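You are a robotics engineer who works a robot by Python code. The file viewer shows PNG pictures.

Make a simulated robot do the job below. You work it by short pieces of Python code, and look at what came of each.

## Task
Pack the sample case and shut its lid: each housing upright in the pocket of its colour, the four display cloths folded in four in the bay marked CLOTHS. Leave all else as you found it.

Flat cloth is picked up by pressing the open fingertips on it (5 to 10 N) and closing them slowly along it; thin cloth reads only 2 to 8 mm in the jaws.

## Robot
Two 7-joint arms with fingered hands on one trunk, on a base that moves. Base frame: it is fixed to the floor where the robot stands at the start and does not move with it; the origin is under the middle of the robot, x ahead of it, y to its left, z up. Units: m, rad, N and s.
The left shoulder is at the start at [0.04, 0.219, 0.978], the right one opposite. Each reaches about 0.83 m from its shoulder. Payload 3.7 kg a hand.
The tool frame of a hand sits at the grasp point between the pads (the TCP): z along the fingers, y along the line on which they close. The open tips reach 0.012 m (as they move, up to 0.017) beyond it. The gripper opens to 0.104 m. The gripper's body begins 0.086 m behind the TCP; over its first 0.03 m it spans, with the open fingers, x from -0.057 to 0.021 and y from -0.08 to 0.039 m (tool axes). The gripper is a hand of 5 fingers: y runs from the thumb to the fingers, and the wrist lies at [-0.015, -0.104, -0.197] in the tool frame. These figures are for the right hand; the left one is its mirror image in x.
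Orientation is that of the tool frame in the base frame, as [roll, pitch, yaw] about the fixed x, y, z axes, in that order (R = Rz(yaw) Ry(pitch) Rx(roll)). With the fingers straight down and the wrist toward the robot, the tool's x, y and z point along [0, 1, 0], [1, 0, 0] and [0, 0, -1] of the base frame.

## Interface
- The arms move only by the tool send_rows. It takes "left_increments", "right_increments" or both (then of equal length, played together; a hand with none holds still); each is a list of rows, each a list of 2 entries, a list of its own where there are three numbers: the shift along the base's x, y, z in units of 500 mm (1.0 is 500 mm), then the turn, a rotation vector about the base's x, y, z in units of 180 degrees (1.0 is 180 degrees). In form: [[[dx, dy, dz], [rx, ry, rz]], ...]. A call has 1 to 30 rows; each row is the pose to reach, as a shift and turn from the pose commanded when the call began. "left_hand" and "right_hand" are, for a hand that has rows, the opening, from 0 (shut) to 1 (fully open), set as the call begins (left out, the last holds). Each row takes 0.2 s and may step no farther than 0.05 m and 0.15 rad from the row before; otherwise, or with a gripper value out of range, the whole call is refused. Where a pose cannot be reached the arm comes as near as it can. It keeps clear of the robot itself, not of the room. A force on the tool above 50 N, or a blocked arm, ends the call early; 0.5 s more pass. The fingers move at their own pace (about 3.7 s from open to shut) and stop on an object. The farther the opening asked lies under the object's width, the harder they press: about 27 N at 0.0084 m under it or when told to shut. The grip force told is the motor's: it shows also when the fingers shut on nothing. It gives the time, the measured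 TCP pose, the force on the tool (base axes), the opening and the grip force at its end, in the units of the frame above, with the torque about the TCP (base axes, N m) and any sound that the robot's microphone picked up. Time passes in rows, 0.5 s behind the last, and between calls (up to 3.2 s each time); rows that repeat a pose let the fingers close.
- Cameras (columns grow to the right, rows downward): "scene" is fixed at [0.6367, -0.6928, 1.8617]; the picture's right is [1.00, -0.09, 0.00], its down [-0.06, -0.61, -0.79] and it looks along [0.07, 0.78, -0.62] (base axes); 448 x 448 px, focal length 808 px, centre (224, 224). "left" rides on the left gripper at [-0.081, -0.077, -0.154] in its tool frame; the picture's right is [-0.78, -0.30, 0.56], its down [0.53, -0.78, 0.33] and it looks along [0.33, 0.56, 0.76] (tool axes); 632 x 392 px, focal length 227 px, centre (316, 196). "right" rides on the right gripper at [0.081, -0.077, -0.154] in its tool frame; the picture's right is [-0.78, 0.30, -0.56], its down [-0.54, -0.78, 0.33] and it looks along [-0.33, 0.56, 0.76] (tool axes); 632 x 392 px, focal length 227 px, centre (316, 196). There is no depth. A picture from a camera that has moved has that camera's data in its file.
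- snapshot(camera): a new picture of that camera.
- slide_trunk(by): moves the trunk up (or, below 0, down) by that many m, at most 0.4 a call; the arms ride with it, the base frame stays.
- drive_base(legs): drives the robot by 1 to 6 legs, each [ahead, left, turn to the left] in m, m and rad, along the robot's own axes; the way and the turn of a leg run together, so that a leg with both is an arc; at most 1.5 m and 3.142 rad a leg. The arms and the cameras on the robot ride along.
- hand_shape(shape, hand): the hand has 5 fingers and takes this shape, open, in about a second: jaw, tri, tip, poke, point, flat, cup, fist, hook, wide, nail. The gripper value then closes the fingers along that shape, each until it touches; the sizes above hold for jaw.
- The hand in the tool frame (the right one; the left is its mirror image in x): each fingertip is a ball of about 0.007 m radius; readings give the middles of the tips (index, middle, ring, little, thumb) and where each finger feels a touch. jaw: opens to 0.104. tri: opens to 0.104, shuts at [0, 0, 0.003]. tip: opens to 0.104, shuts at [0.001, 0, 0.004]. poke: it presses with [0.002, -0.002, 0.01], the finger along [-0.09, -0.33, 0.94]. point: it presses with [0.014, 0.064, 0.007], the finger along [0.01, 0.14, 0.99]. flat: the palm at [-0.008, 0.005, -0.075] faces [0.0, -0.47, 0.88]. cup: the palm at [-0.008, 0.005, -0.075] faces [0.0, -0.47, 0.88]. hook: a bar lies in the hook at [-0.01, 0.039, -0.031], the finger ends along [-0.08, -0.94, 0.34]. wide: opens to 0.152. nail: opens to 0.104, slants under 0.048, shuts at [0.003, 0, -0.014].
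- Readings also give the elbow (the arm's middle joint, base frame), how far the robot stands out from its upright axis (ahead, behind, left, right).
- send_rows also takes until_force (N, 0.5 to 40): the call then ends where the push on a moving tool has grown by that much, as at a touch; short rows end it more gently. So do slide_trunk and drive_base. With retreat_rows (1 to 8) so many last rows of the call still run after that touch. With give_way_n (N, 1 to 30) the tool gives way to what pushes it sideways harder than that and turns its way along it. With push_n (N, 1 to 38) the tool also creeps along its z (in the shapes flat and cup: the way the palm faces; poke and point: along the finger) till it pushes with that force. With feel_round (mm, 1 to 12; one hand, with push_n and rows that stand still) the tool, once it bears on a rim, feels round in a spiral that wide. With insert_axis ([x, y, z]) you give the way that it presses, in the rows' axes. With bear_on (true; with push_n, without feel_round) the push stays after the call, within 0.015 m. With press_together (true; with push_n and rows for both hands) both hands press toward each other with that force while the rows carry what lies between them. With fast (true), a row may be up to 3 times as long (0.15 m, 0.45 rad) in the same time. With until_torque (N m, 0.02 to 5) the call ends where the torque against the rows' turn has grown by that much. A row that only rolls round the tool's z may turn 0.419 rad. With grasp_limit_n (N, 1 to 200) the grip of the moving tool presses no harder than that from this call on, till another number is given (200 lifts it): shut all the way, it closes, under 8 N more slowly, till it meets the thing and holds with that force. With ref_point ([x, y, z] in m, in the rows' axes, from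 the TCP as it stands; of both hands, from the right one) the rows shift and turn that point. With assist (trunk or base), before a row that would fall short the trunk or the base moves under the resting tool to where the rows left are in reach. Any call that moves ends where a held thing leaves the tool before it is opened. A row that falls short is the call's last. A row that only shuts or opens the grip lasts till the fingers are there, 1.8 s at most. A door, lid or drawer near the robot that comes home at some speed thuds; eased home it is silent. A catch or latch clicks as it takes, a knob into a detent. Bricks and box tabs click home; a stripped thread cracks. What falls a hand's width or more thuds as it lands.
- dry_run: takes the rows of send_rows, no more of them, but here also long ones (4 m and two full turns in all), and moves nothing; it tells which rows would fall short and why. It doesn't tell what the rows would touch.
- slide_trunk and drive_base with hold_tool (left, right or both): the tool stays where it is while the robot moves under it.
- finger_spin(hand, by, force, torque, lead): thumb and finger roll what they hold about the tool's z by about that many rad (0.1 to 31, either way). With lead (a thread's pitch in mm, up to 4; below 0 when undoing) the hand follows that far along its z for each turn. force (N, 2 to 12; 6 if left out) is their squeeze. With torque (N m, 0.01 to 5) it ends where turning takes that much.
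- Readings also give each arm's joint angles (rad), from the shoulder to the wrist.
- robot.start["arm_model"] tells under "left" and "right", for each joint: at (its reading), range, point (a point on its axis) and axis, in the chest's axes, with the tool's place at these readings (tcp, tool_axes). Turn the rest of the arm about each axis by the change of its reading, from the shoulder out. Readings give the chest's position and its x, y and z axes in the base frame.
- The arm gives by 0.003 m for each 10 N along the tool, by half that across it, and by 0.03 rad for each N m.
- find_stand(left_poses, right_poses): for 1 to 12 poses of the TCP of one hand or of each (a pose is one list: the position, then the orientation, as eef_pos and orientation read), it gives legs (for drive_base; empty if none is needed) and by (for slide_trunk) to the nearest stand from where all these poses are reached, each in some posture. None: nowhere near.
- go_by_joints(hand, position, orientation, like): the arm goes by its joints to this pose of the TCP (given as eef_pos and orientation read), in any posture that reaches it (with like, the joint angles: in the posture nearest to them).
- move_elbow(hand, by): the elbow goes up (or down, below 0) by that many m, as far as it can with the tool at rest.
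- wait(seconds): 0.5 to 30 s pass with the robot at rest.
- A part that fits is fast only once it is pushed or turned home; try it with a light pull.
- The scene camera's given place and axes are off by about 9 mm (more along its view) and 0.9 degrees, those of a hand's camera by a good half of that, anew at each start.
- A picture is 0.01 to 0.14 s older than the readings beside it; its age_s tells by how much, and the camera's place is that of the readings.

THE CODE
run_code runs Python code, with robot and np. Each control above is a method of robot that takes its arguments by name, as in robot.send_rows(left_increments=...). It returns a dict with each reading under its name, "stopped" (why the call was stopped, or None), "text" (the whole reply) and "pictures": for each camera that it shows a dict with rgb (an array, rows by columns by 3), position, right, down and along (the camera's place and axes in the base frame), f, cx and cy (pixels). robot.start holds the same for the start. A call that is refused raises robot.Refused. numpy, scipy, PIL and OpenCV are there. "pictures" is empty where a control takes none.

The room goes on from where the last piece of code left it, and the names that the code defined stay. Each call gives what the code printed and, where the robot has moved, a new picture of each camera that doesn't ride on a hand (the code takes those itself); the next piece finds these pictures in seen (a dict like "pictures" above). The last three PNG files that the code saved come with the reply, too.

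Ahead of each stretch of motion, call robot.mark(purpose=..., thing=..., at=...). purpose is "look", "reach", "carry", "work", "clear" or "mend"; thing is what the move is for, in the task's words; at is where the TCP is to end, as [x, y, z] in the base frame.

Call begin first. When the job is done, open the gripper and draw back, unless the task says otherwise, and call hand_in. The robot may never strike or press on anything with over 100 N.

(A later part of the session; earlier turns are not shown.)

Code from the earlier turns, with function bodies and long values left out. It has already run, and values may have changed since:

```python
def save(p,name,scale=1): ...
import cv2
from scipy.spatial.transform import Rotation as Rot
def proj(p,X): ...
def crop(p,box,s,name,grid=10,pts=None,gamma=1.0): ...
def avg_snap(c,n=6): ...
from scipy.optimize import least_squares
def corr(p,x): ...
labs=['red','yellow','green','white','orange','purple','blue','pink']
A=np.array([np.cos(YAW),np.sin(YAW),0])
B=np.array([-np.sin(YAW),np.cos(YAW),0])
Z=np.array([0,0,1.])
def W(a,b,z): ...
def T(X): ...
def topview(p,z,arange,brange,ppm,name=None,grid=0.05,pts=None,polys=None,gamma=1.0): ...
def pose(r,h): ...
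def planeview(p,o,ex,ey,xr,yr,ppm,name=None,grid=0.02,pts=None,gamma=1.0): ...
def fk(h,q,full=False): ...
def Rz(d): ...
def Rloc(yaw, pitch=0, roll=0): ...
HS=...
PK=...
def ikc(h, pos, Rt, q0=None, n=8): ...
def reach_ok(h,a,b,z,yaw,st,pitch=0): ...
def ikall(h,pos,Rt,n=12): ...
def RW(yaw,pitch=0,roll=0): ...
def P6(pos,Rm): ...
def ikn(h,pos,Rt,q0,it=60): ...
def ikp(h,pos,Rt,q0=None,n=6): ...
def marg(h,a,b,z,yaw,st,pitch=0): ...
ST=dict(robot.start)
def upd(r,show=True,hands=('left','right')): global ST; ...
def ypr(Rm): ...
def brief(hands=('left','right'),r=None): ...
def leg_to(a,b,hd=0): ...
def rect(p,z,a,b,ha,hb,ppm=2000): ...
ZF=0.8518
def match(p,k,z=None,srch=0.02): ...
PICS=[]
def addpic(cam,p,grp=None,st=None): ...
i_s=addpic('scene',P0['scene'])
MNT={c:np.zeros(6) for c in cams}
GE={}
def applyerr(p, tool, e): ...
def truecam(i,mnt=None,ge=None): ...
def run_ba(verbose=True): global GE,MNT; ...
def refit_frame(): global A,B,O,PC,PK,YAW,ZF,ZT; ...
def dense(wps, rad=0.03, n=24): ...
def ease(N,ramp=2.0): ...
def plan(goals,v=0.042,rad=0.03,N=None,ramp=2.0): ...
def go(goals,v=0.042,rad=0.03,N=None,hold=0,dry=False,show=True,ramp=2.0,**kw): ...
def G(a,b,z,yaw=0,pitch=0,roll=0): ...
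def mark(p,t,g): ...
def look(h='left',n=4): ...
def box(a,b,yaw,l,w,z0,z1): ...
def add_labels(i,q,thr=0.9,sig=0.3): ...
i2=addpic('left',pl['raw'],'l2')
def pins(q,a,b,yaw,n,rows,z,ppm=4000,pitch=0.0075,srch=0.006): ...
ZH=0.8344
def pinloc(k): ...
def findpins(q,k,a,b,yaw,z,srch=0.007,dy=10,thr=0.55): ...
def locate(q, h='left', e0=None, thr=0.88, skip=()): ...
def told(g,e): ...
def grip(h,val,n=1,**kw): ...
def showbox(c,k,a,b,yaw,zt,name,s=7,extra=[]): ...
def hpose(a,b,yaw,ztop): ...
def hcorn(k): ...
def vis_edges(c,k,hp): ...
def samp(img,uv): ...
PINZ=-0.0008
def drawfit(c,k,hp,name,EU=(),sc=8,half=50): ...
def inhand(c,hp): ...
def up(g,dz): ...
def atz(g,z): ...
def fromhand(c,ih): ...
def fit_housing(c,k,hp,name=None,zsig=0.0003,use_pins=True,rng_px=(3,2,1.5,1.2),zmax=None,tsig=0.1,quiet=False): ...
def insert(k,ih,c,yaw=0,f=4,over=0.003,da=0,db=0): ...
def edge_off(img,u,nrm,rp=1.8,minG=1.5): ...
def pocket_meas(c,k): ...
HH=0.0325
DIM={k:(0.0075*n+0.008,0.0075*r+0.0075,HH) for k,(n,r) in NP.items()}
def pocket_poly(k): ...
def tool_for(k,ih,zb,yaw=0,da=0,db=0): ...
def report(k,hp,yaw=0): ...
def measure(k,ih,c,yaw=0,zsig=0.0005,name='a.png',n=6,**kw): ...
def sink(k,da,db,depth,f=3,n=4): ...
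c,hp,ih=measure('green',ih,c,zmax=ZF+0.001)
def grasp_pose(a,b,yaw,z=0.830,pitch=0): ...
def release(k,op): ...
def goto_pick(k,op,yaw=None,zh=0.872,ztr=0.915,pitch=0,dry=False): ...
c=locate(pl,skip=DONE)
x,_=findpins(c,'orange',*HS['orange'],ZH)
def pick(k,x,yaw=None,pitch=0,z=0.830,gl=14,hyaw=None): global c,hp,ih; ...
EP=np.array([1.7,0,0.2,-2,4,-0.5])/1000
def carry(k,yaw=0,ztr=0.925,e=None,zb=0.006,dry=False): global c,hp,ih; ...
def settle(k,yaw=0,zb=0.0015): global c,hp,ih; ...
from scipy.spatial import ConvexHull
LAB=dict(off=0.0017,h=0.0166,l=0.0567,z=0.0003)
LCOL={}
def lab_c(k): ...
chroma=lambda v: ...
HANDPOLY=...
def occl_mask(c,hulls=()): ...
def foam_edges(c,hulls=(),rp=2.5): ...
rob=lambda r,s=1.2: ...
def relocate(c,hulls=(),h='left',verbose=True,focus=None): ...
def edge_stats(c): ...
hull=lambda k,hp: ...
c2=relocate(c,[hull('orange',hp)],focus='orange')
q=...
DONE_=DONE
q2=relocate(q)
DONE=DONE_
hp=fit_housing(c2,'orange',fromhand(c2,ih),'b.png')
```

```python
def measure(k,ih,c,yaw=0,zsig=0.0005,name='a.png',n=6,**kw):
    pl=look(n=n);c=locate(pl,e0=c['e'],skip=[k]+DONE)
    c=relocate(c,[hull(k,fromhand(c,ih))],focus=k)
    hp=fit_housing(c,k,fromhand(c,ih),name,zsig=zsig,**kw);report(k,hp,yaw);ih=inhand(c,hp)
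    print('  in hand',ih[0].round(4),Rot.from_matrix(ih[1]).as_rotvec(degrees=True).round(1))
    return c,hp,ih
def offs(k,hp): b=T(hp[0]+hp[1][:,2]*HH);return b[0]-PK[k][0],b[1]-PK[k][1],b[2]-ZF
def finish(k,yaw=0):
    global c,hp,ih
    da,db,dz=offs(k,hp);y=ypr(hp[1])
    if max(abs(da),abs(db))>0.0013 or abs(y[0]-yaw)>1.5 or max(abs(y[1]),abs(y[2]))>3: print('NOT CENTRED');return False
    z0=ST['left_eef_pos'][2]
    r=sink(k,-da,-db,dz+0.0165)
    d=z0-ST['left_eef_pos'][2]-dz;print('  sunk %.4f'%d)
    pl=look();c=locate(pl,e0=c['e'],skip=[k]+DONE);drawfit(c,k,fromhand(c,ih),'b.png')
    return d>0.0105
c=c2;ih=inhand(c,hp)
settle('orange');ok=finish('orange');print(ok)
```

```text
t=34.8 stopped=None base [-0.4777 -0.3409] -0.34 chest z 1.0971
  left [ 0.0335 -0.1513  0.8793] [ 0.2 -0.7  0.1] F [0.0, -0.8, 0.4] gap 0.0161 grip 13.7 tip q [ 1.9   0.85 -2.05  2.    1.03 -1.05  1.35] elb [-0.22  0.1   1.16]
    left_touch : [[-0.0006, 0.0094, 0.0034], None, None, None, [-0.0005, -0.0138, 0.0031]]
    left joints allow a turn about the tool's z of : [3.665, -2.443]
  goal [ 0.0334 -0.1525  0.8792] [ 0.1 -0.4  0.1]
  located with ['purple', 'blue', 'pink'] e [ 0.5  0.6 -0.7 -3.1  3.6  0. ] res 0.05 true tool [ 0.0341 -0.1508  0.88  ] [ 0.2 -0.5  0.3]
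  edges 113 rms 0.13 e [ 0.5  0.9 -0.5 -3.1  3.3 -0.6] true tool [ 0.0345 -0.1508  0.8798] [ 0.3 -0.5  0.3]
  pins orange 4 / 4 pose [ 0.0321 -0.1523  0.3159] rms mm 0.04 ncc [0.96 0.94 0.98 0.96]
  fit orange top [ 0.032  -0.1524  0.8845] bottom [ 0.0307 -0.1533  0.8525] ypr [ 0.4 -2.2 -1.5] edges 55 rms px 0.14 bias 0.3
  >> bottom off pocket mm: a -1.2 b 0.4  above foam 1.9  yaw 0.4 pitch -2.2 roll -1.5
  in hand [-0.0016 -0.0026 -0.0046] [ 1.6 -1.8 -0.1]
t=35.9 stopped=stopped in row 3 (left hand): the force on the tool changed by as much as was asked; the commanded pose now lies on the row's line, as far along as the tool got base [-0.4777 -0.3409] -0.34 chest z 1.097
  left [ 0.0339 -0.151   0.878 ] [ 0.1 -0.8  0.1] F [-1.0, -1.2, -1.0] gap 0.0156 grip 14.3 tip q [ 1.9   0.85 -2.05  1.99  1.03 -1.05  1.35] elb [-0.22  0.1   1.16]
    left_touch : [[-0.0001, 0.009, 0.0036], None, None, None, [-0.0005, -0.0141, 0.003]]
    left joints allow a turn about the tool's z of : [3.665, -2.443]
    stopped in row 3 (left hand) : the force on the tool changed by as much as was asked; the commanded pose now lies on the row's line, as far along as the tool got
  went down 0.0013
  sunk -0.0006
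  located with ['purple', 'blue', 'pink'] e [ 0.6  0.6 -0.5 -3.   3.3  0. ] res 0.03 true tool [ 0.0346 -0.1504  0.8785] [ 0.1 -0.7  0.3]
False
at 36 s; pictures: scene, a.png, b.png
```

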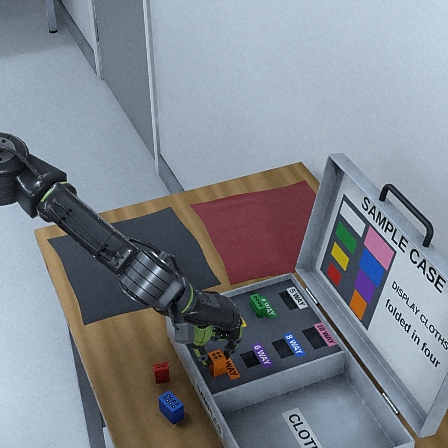

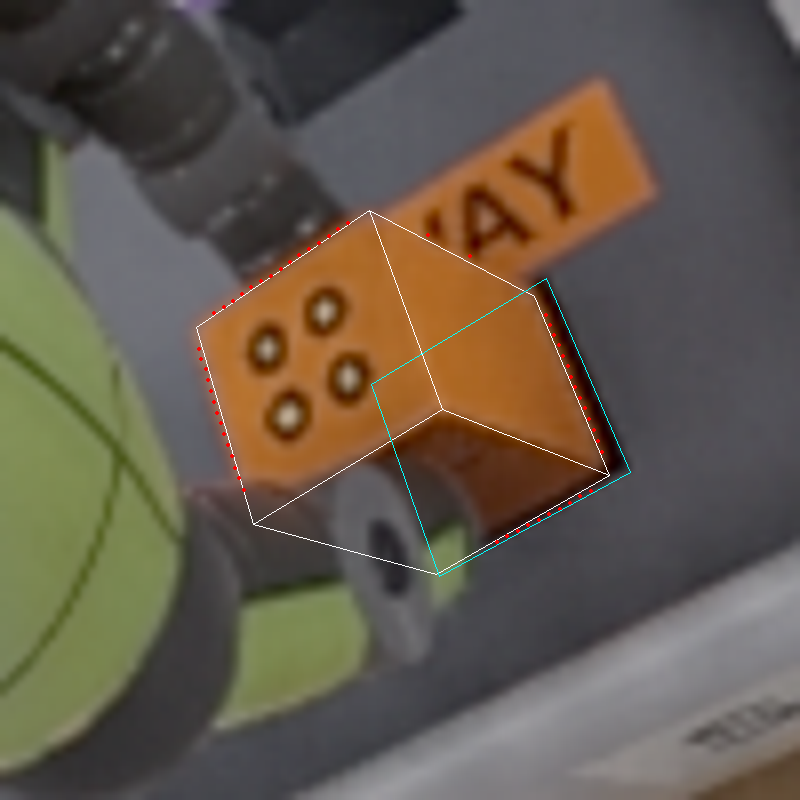

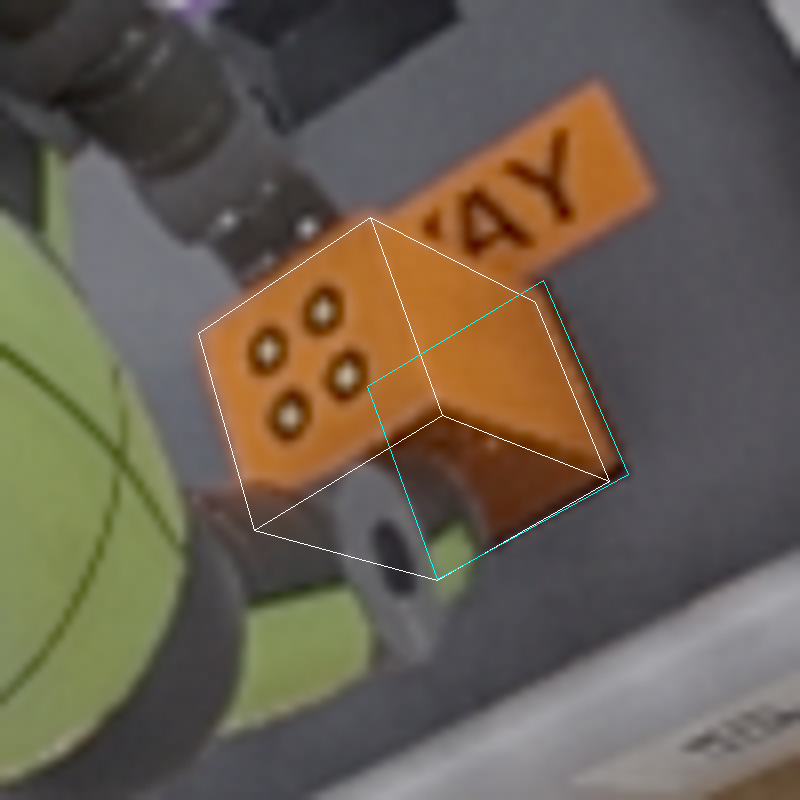

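```python
ih_free=inhand(c2,fit_housing(c2,'orange',fromhand(c2,ih)))
c,hp,ih=measure('orange',ih,c,n=10)
print(ST['left_fingertips'][0],ST['left_fingertips'][4],ST['left_wrist_torque'])
report('orange',fromhand(c,ih_free))
topview(c,ZF,(0.005,0.065),(-0.185,-0.115),12000,'b.png',grid=0.005,gamma=0.5,polys=[T(pocket_poly('orange'))])
s=corr(avg_snap('scene',12),MNT['scene'])
drawfit(s,'orange',hp,'c.png',sc=18,half=24)
```

```text
pins orange 4 / 4 pose [ 0.0322 -0.1571  0.0151] rms mm 0.03 ncc [0.95 0.95 0.94 0.97]
  fit orange top [ 0.0322 -0.1571  0.89  ] bottom [ 0.0323 -0.157   0.858 ] ypr [0.2 0.3 0.2] edges 57 rms px 0.2 bias 0.07
  located with ['purple', 'blue', 'pink'] e [ 0.6  0.6 -0.5 -3.   3.3  0.3] res 0.03 true tool [ 0.0345 -0.1504  0.8785] [ 0.1 -0.7  0.3]
  edges 113 rms 0.13 e [ 0.7  1.  -0.4 -2.7  3.1 -0.1] true tool [ 0.0349 -0.1503  0.8784] [ 0.1 -0.7  0.3]
  pins orange 4 / 4 pose [ 0.0332 -0.152   2.1324] rms mm 0.17 ncc [0.97 0.97 0.96 0.97]
  fit orange top [ 0.033  -0.1522  0.8832] bottom [ 0.0309 -0.1541  0.8513] ypr [ 1.6 -3.9 -3.3] edges 55 rms px 0.17 bias 0.25
  >> bottom off pocket mm: a -1.1 b -0.4  above foam 0.7  yaw 1.6 pitch -3.9 roll -3.3
  in hand [-0.0018 -0.002  -0.0048] [ 3.2 -3.7 -1.6]
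[-0.0001, 0.0128, 0.0041] [-0.0015, -0.0188, 0.0029] [-0.03, -0.05, -0.02]
  >> bottom off pocket mm: a 0.1 b 1.5  above foam 0.4  yaw 0.1 pitch -0.5 roll 0.0
at 36 s; pictures: a.png, b.png, c.png
```

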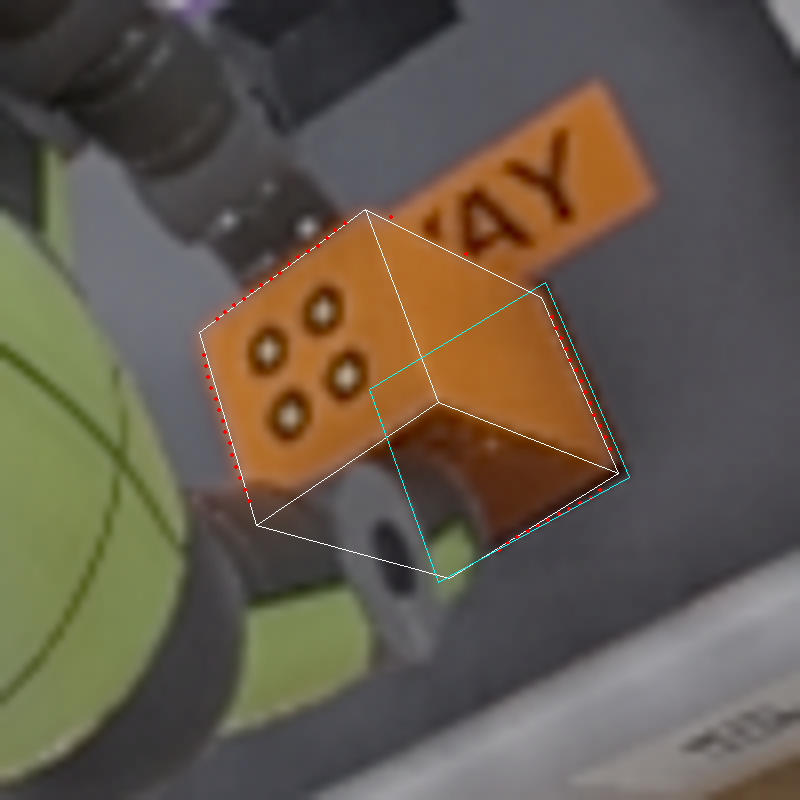

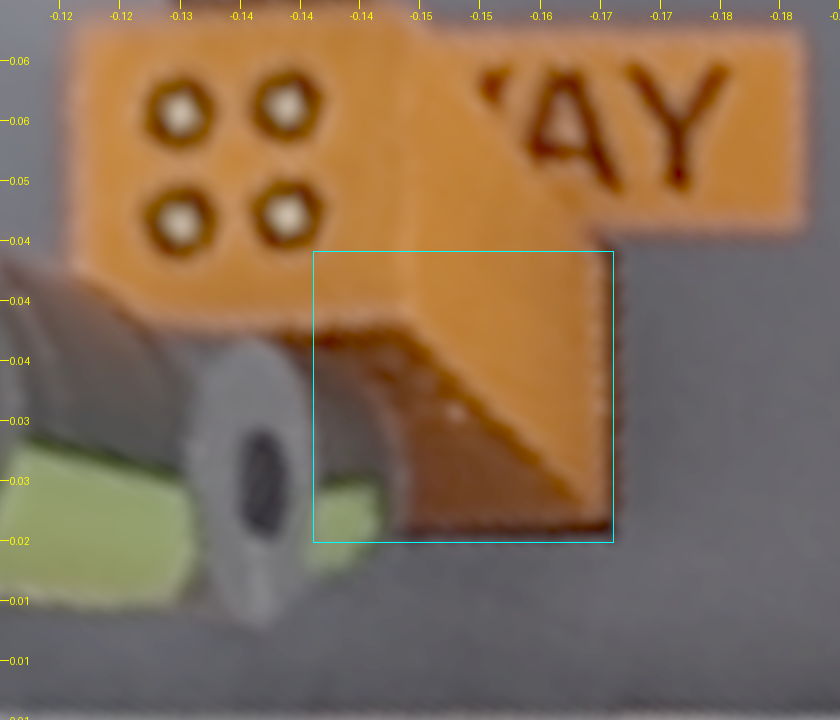

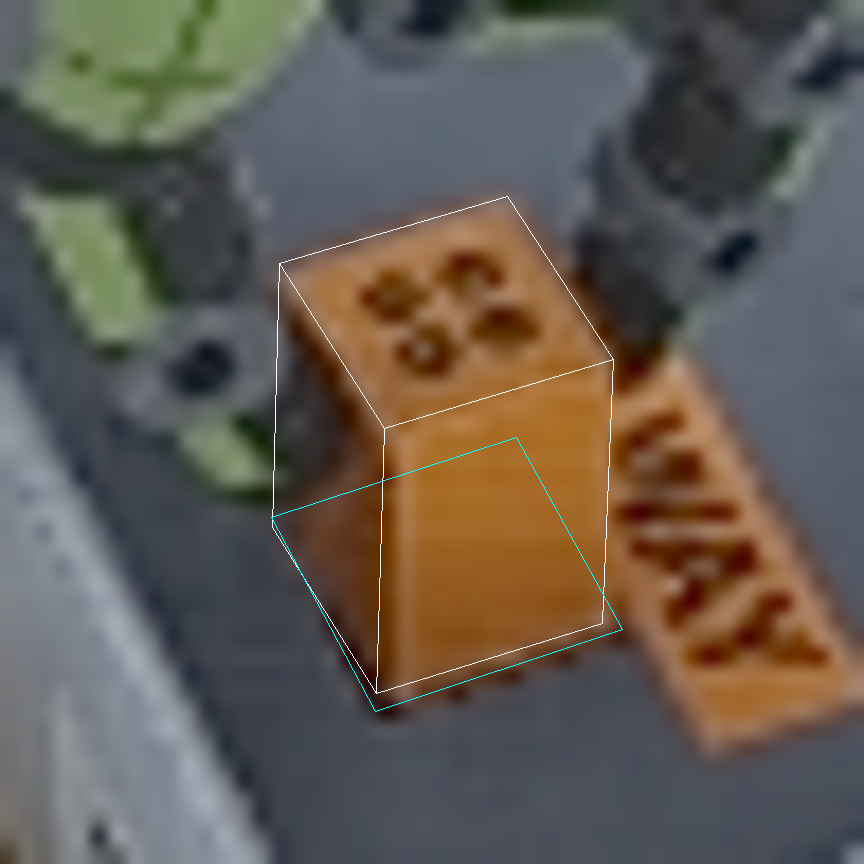

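```python
q=truecam(i2)
planeview(q,W(0,0.0005,0.8),-A,-Z,(-0.12,0.02),(-0.07,0.015),7000,'a.png',grid=0.005,gamma=0.7)
planeview(q,W(-0.001,0,0.8),-B,-Z,(-0.02,0.14),(-0.07,0.015),7000,'b.png',grid=0.005,gamma=0.7)
for nm,p in (('scene',truecam(i_s)),):
    planeview(p,W(-0.0455,-0.0958,0.8)-RW(-10)[:,0]*0.0075,RW(-10)[:,1],-Z,(-0.03,0.03),(-0.045,0.015),12000,'c.png',grid=0.005,gamma=0.7)
```

```text
at 36 s; pictures: a.png, b.png, c.png
```

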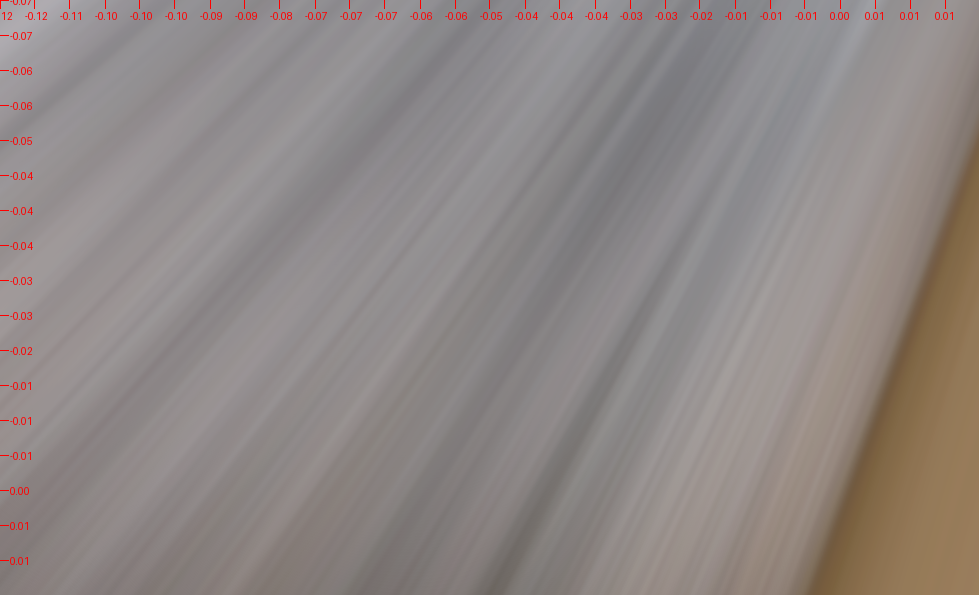

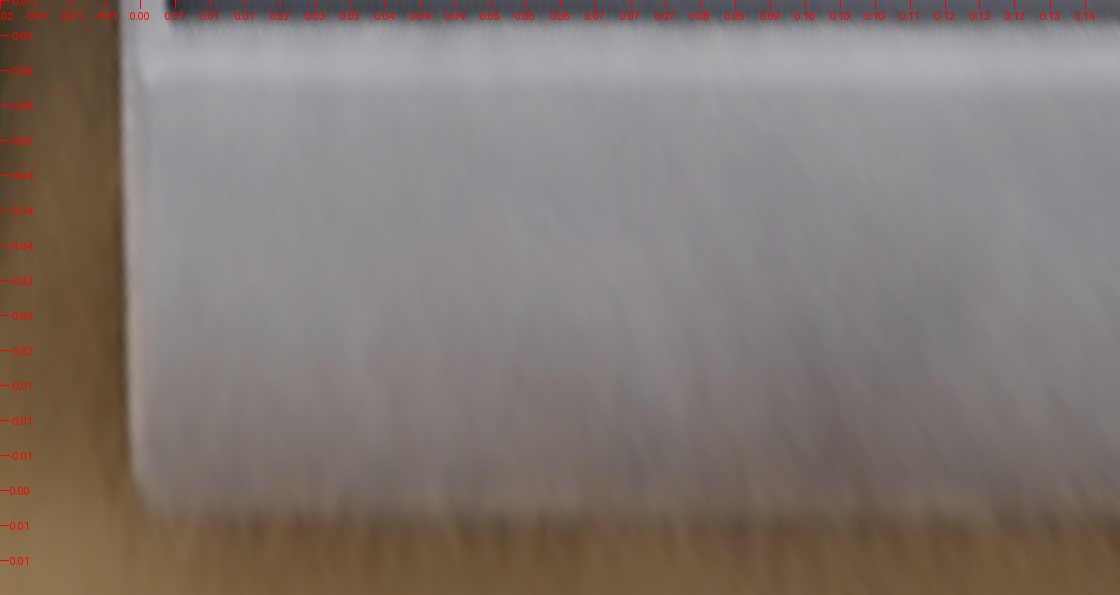

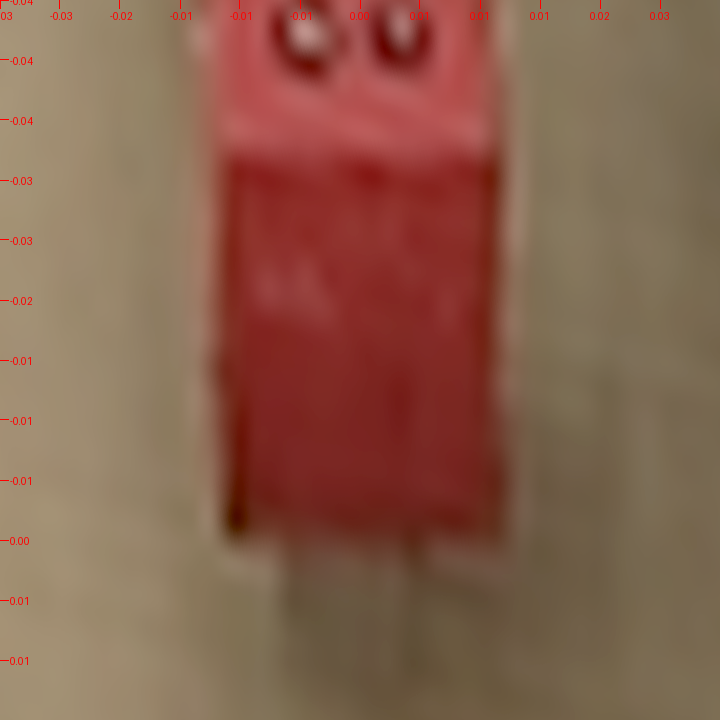

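```python
p=pose(ST,'left');g=(p[0]+Z*0.0045-B*0.001,p[1])
mark('mend','orange housing',g)
r=go({'left':[g]},N=2)
d=ih[0]-(np.array([-0.081,-0.077,-0.154]));ih=(ih[0]+d*(-0.0036-ih[0][2])/d[2],ih[1])
c,hp,ih=measure('orange',ih,c,n=8,zsig=0.0003)
print(ST['left_fingertips'][0],ST['left_fingertips'][4])
```

```text
t=36.5 stopped=None base [-0.4777 -0.3409] -0.34 chest z 1.0971
  left [ 0.0339 -0.1521  0.8832] [ 0.2 -0.7  0.1] F [-0.1, 0.0, -0.6] gap 0.0154 grip 14.2 tip q [ 1.9   0.85 -2.04  2.    1.04 -1.06  1.34] elb [-0.22  0.1   1.16]
    left_touch : [[0.0016, 0.0092, 0.0049], None, None, None, [-0.0009, -0.0139, 0.0026]]
    left joints allow a turn about the tool's z of : [3.665, -2.443]
  located with ['purple', 'blue', 'pink'] e [ 0.4  0.8 -0.5 -3.1  3.1  0.1] res 0.04 true tool [ 0.0346 -0.1518  0.8837] [ 0.2 -0.5  0.3]
  edges 109 rms 0.11 e [ 0.5  1.1 -0.4 -2.9  3.  -0.1] true tool [ 0.035  -0.1517  0.8836] [ 0.3 -0.5  0.3]
  pins orange 4 / 4 pose [ 0.0338 -0.1528  1.3297] rms mm 0.04 ncc [0.97 0.95 0.96 0.96]
  fit orange top [ 0.0337 -0.1528  0.8873] bottom [ 0.0327 -0.1534  0.8553] ypr [ 1.7 -1.9 -1. ] edges 56 rms px 0.22 bias 0.2
  >> bottom off pocket mm: a 0.7 b 0.3  above foam 4.7  yaw 1.7 pitch -1.9 roll -1.0
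  in hand [-0.0011 -0.0013 -0.0037] [ 1.4 -1.3 -1.4]
[-0.0001, 0.0128, 0.0041] [-0.0015, -0.0188, 0.0029]
at 37 s; pictures: scene, a.png
```

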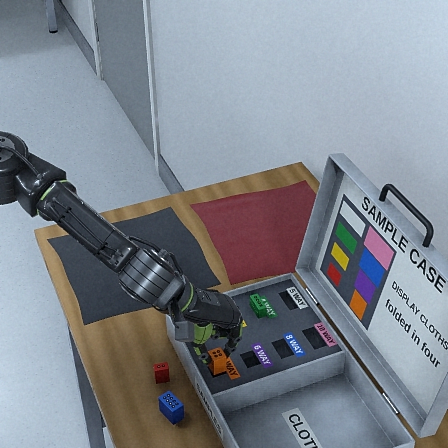

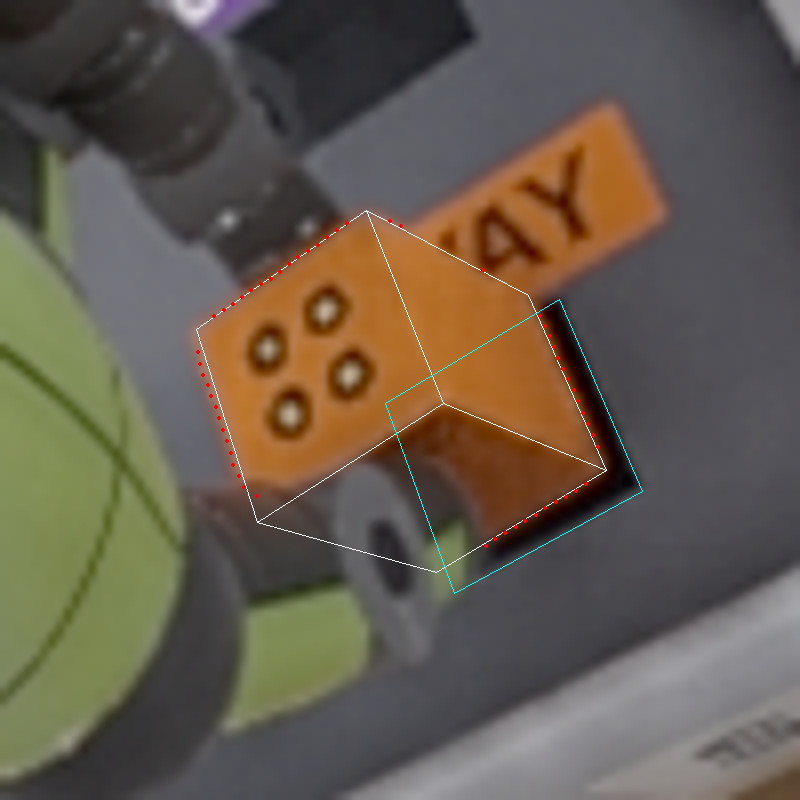

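```python
def settle(k,yaw=0,zb=0.003):
    global c,hp,ih
    g=told(tool_for(k,ih,ZF+zb,yaw),c['e']);mark('carry',k+' housing',g)
    r=go({'left':[g]},N=2);print('  goal',T(g[0]).round(4),ypr(g[1]).round(1))
    c,hp,ih=measure(k,ih,c,yaw,zsig=0.0002)
def finish(k,yaw=0,tol=0.001):
    global c,hp,ih
    da,db,dz=offs(k,hp);y=ypr(hp[1])
    if max(abs(da),abs(db))>tol or abs(y[0]-yaw)>1.5 or max(abs(y[1]),abs(y[2]))>3: print('NOT CENTRED');return False
    z0=ST['left_eef_pos'][2]
    r=sink(k,-da,-db,dz+0.0155,f=4)
    d=z0-ST['left_eef_pos'][2]-dz;print('  sunk %.4f'%d)
    pl=look();c=locate(pl,e0=c['e'],skip=[k]+DONE);drawfit(c,k,fromhand(c,ih),'b.png')
    return d>0.0105
settle('orange');ok=finish('orange');print(ok)
```

```text
t=37.2 stopped=None base [-0.4777 -0.3409] -0.34 chest z 1.097
  left [ 0.0323 -0.153   0.8814] [-1.2  1.6  1.2] F [-0.1, 0.1, -0.1] gap 0.0154 grip 14.0 tip q [ 1.9   0.85 -2.05  2.03  0.97 -1.06  1.37] elb [-0.22  0.1   1.16]
    left_touch : [[0.0002, 0.0096, 0.0036], None, None, None, [-0.0014, -0.0147, 0.0038]]
    left joints allow a turn about the tool's z of : [3.665, -2.094]
  goal [ 0.0322 -0.1529  0.8816] [-1.4  1.2  1.1]
  located with ['blue', 'pink'] e [ 0.5  0.9 -0.2 -2.8  3.  -0.1] res 0.01 true tool [ 0.0333 -0.1526  0.8817] [-1.2  1.7  1.4]
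  edges 108 rms 0.17 e [ 0.6  1.2 -0.1 -2.6  2.8 -0.3] true tool [ 0.0335 -0.1525  0.8816] [-1.1  1.7  1.4]
  pins orange 4 / 4 pose [ 0.0322 -0.1538 -0.0949] rms mm 0.06 ncc [0.96 0.94 0.97 0.96]
  fit orange top [ 0.0321 -0.1538  0.8852] bottom [ 0.0307 -0.1535  0.8532] ypr [ 0.8 -2.4  0.6] edges 52 rms px 0.15 bias 0.41
  >> bottom off pocket mm: a -1.2 b 0.2  above foam 2.6  yaw 0.8 pitch -2.4 roll 0.6
  in hand [-0.0013 -0.0013 -0.0037] [ 4.2 -0.7 -1.9]
NOT CENTRED
False
at 37 s; pictures: scene, a.png
```

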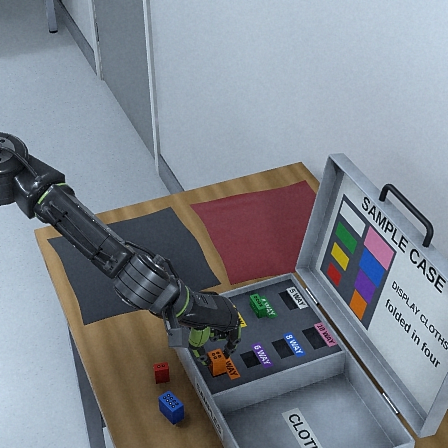

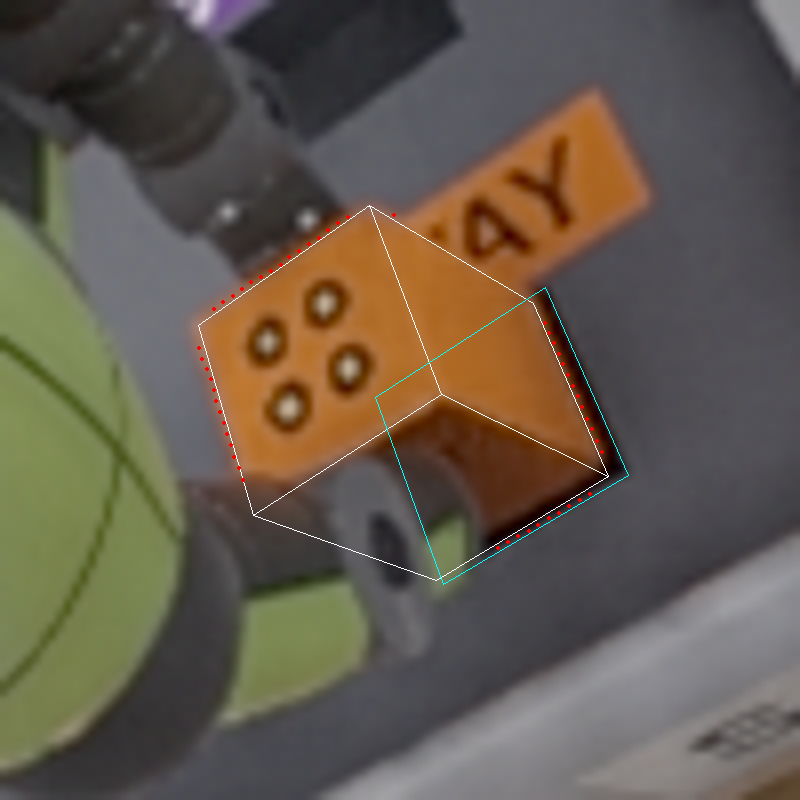

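```python
def fit_housing(c,k,hp,name=None,zsig=0.0003,use_pins=True,rng_px=(3,2,1.5),zmax=None,tsig=0.1,edges=True):
    img=c['rgb'].astype(float);C=hcorn(k);PL=np.c_[pinloc(k),np.full(len(pinloc(k)),PINZ)]
    t=T(hp[0]);pobs=[]
    if use_pins:
        x,out=findpins(c,k,t[0],t[1],ypr(hp[1])[0],t[2]-PINZ)
        for m,a,b,_ in out: pobs.append((int(m),proj(c,W(a,b,t[2]-PINZ))))
        if x is not None: hp=(W(x[0],x[1],t[2]),Rz(x[2]-ypr(hp[1])[0])@hp[1])
    hp0=hp
    col=np.median(samp(img,proj(c,hp[0]+np.array([(sx*(DIM[k][0]/2-.0025),sy*(DIM[k][1]/2-.002),0) for sx in(-1,-.5,0,.5,1) for sy in(-1,1)])@hp[1].T)),0)
    dirc=col-col.mean() if k!='white' else np.ones(3);dirc=dirc/np.linalg.norm(dirc);s0=col@dirc
    def mk(x): return (hp0[0]+x[:3],Rot.from_rotvec(x[3:6]).as_matrix()@hp0[1])
    x=np.zeros(7)
    for rp in rng_px:
        hp=mk(x);E=[];cen=proj(c,hp[0]+hp[1]@C.mean(0))
        for (i,j),cn in vis_edges(c,k,hp).items():
            if cn==2: continue
            u0,u1=proj(c,hp[0]+C[[i,j]]@hp[1].T);Ln=np.linalg.norm(u1-u0)
            if Ln<5: continue
            nrm=np.array([(u1-u0)[1],-(u1-u0)[0]])/Ln
            if nrm@((u0+u1)/2-cen)<0: nrm=-nrm
            for s in np.linspace(0,1,int(Ln/1.5)+2)[1:-1]:
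                if min(s,1-s)*Ln<2: continue
                X=C[i]+(C[j]-C[i])*s;Xw=hp[0]+hp[1]@X
                if zmax is not None and Xw[2]<zmax: continue
                u=proj(c,Xw);ds=np.arange(-rp-2.5,rp+2.51,0.25)
                pr=samp(img,u+ds[:,None]*nrm);sg=pr@dirc;g=sg[:-2]-sg[2:];dd=ds[1:-1]
                m=np.where(np.abs(dd)<=rp,g,0).argmax()
                if g[m]<1.2 or g[m]<g[m-1] or g[m]<g[m+1]: continue
                ins=pr[max(m+1-7,0)];outs=pr[min(m+1+7,len(pr)-1)]
                if k!='white':
                    ref=np.linalg.norm(chroma(col)-1/3)
                    if np.linalg.norm(chroma(ins)-chroma(col))>0.65*ref or np.linalg.norm(chroma(outs)-chroma(col))<0.4*ref: continue
                elif ins.mean()<0.35*col.mean(): continue
                off=dd[m]+0.125*(g[m-1]-g[m+1])/(g[m-1]-2*g[m]+g[m+1]-1e-9)
                E.append((X,u+off*nrm,nrm))
        EX=np.array([e[0] for e in E]).reshape(-1,3);EU=np.array([e[1] for e in E]).reshape(-1,2);EN=np.array([e[2] for e in E]).reshape(-1,2)
        def f(x):
            h=mk(x);r=[(0.5 if edges else 1e-4)*rob((((proj(c,h[0]+EX@h[1].T)-EU)*EN).sum(1)+x[6])/0.4)]
            r+=[rob((proj(c,h[0]+h[1]@PL[m])-uv)/0.1) for m,uv in pobs]
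            r+=[[x[2]/zsig],x[3:5]/tsig,x[:2]/0.02,[x[5]/0.3],[x[6]/0.3]];return np.concatenate(r)
        s=least_squares(f,x,x_scale=[.001]*3+[.03]*3+[.5]);x=s.x
    hp=mk(x)
    print('  fit',k,'top',T(hp[0]).round(4),'bottom',T(hp[0]+hp[1][:,2]*HH).round(4),'ypr',ypr(hp[1]).round(1),'edges',len(E),'rms px',(0.8*np.sqrt(np.mean(s.fun[:len(E)]**2))).round(2),'bias',x[6].round(2))
    if name: drawfit(c,k,hp,name,EU)
    return hp
c,hp,ih=measure('orange',(ih[0],Rot.from_rotvec([1.4,-1.3,-1.4],degrees=True).as_matrix()),c,n=8,zsig=0.0002)
ok=finish('orange');print(ok)
```

```text
located with ['blue', 'pink'] e [ 0.5  1.1 -0.1 -2.7  2.8 -0.2] res 0.03 true tool [ 0.0334 -0.1525  0.8816] [-1.2  1.7  1.4]
  edges 108 rms 0.16 e [ 0.6  1.2 -0.1 -2.6  2.7 -0.4] true tool [ 0.0336 -0.1525  0.8815] [-1.1  1.7  1.4]
  pins orange 4 / 4 pose [ 0.0322 -0.1538 -0.0824] rms mm 0.06 ncc [0.96 0.94 0.97 0.96]
  fit orange top [ 0.0322 -0.1538  0.8852] bottom [ 0.0325 -0.1539  0.8527] ypr [-0.3  0.5 -0.1] edges 56 rms px 0.17 bias 0.24
  >> bottom off pocket mm: a 0.6 b -0.2  above foam 2.6  yaw -0.3 pitch 0.5 roll -0.1
  in hand [-0.0013 -0.0013 -0.0038] [ 1.2 -1.5 -0.9]
t=38.6 stopped=None base [-0.4777 -0.3409] -0.34 chest z 1.0971
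  left [ 0.0324 -0.1529  0.866 ] [-1.1  1.7  1.2] F [-0.5, 0.4, 3.2] gap 0.0156 grip 14.0 tip q [ 1.86  0.85 -2.05  2.02  0.92 -1.05  1.4 ] elb [-0.22  0.1   1.15]
    left_touch : [[0.0003, 0.0091, 0.0042], None, None, None, [-0.0003, -0.0134, 0.0032]]
    left joints allow a turn about the tool's z of : [0.698, -2.094]
  went down 0.0154
  sunk 0.0128
  located with ['blue', 'pink'] e [ 0.7  0.9 -0.2 -3.   2.7 -0.2] res 0.06 true tool [ 0.0333 -0.1523  0.8662] [-1.   1.9  1.4]
True
at 39 s; pictures: scene, a.png, b.png
```

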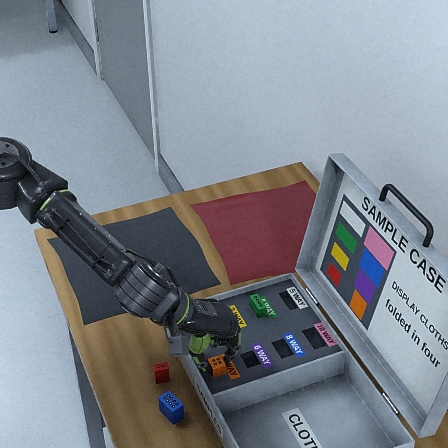

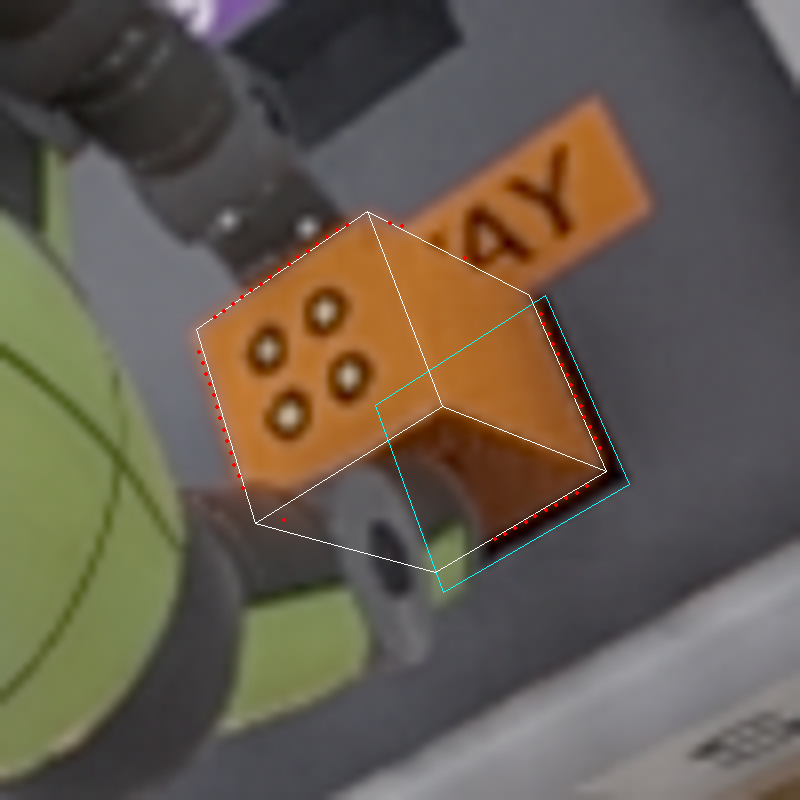

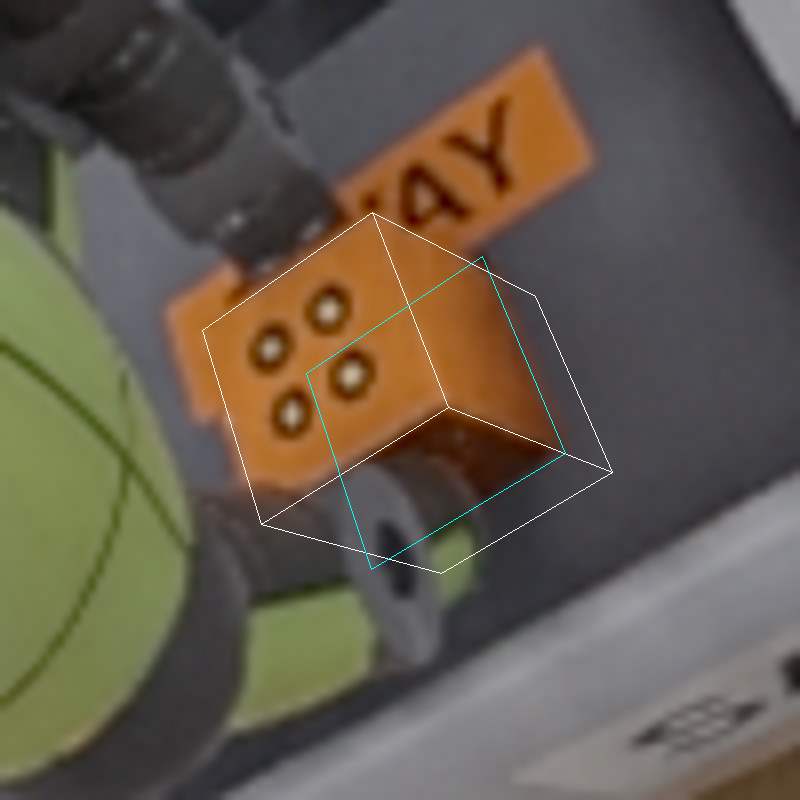

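```python
HS['red']=(-0.0456,-0.0958,-99.9)
GOFF=np.array([-0.0008,0.0005,0])
def pick(k,x,yaw=None,pitch=0,z=0.830,gl=14):
    global c,ih,hp
    y=x[2] if yaw is None else yaw
    g=told(grasp_pose(x[0],x[1],y,z,pitch),c['e']);mark('reach',k+' housing',g)
    r=go({'left':[g]},v=0.02,until_force=5)
    if r['stopped']: return False
    grip('left',0.0,grasp_limit_n=gl)
    pl=look(n=6);c=locate(pl,e0=c['e'],skip=DONE)
    hp=fit_housing(c,k,hpose(x[0],x[1],x[2],ZH+PINZ),'a.png',zsig=0.0001,tsig=0.05);ih=inhand(c,hp)
    print('  in hand',ih[0].round(4),Rot.from_matrix(ih[1]).as_rotvec(degrees=True).round(1),ST['left_fingertips'][0],ST['left_fingertips'][4])
    return True
r=goto_pick('red',0.34,zh=0.875,dry=True)
if 'every row' in r['text']:
    release('orange',0.38)
    r=goto_pick('red',0.34,zh=0.875)
    pl=look();c=locate(pl,skip=DONE);c=relocate(c);x,_=findpins(c,'red',*HS['red'],ZH)
    save(c,'a.png',2)
```

```text
18 rows: every row is in reach
left fingertips at the last pose, as now bent (base frame): [[0.616, 0.219, 0.868], [0.622, 0.235, 0.93], [0.639, 0.238, 0.938], [0.651, 0.241, 0.943], [0.612, 0.25, 0.869]]
t=44.2 stopped=None base [-0.4777 -0.3409] -0.34 chest z 1.0981
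  left [-0.0469 -0.094   0.8741] [-100.1   -0.5   -0.4] F [-0.3, -0.2, -0.1] gap 0.0345 grip 0.0 tip q [ 1.73  1.08 -1.87  1.67  2.26 -1.21 -1.33] elb [-0.27  0.15  1.12]
    left joints allow a turn about the tool's z of : [2.269, -3.84]
  located with ['red'] e [-0.1 -1.9  0.3  0.1 -0.1 -0.5] res 0.03 true tool [-0.0467 -0.0921  0.8738] [-100.1   -0.5   -0.4]
  edges 111 rms 0.21 e [-0.1 -2.   0.3  0.4 -0.1 -0.2] true tool [-0.0467 -0.092   0.8738] [-100.1   -0.5   -0.4]
  pins red 2 / 2 pose [-4.580000e-02 -9.580000e-02 -1.006852e+02] rms mm 0.01 ncc [0.79 0.77]
at 44 s; pictures: scene, a.png
```

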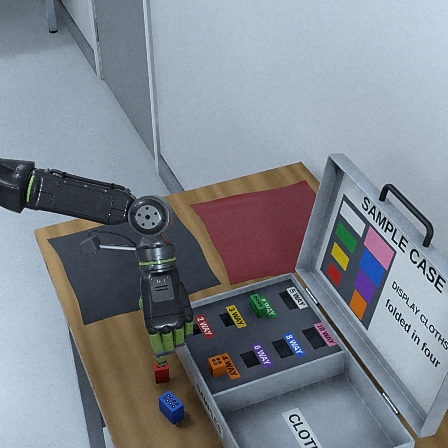

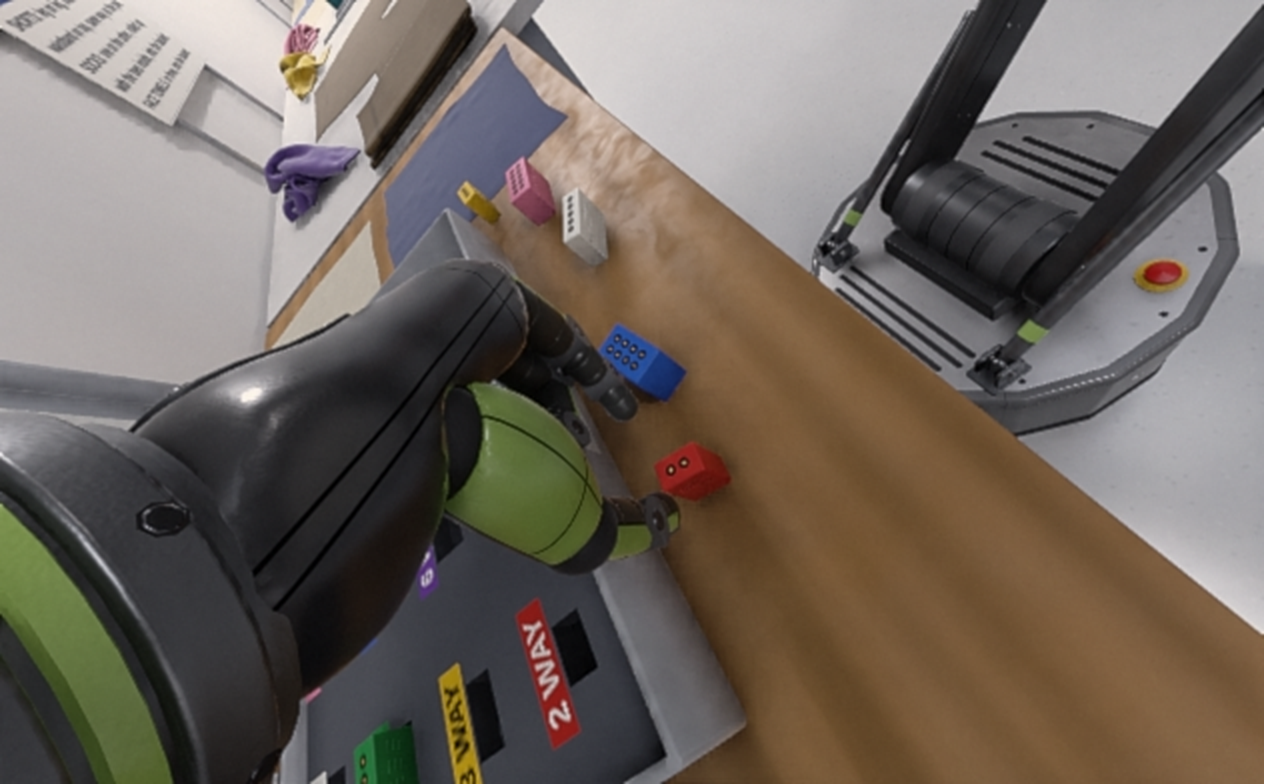

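```python
x[2]=-100.2
ok=pick('red',x,z=0.8305);print(ok)
```

```text
t=46.5 stopped=None base [-0.4777 -0.3409] -0.34 chest z 1.0979
  left [-0.0452 -0.0978  0.8306] [-100.1    0.2    0.2] F [-0.1, 0.1, 0.2] gap 0.0345 grip 0.0 tip q [ 1.62  1.06 -1.87  1.65  2.24 -1.12 -1.4 ] elb [-0.26  0.14  1.1 ]
    left joints allow a turn about the tool's z of : [2.269, -3.491]
t=48.2 stopped=None base [-0.4777 -0.3409] -0.34 chest z 1.0979
  left [-0.0454 -0.0976  0.8307] [-100.1    0.2    0.2] F [0.0, 0.2, 0.0] gap 0.011 grip 14.1 tip q [ 1.62  1.06 -1.87  1.65  2.24 -1.12 -1.4 ] elb [-0.26  0.14  1.1 ]
    left_mean force : [-0.11, 0.26, 0.06]
    left_touch : [[-0.0001, 0.009, 0.0042], None, None, None, [0.0, -0.007, 0.003]]
    right_mean force : [-0.12, -0.19, 0.16]
    left joints allow a turn about the tool's z of : [2.269, -3.491]
  located with [] e [-0.1 -2.   0.3  0.4 -0.1 -0.2] res None true tool [-0.0451 -0.0956  0.8304] [-100.1    0.2    0.2]
  pins red 2 / 2 pose [-4.560000e-02 -9.850000e-02 -1.021618e+02] rms mm 0.03 ncc [0.84 0.83]
  fit red top [-0.0456 -0.0984  0.8336] bottom [-0.0454 -0.0971  0.8011] ypr [-101.9   -2.3   -0.3] edges 54 rms px 0.18 bias 0.11
  in hand [ 0.0001  0.0029 -0.0032] [ 2.5 -0.5  1.8] [0.0002, 0.0126, 0.0035] [-0.0003, -0.0115, 0.0026]
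True
at 48 s; pictures: scene, a.png
```

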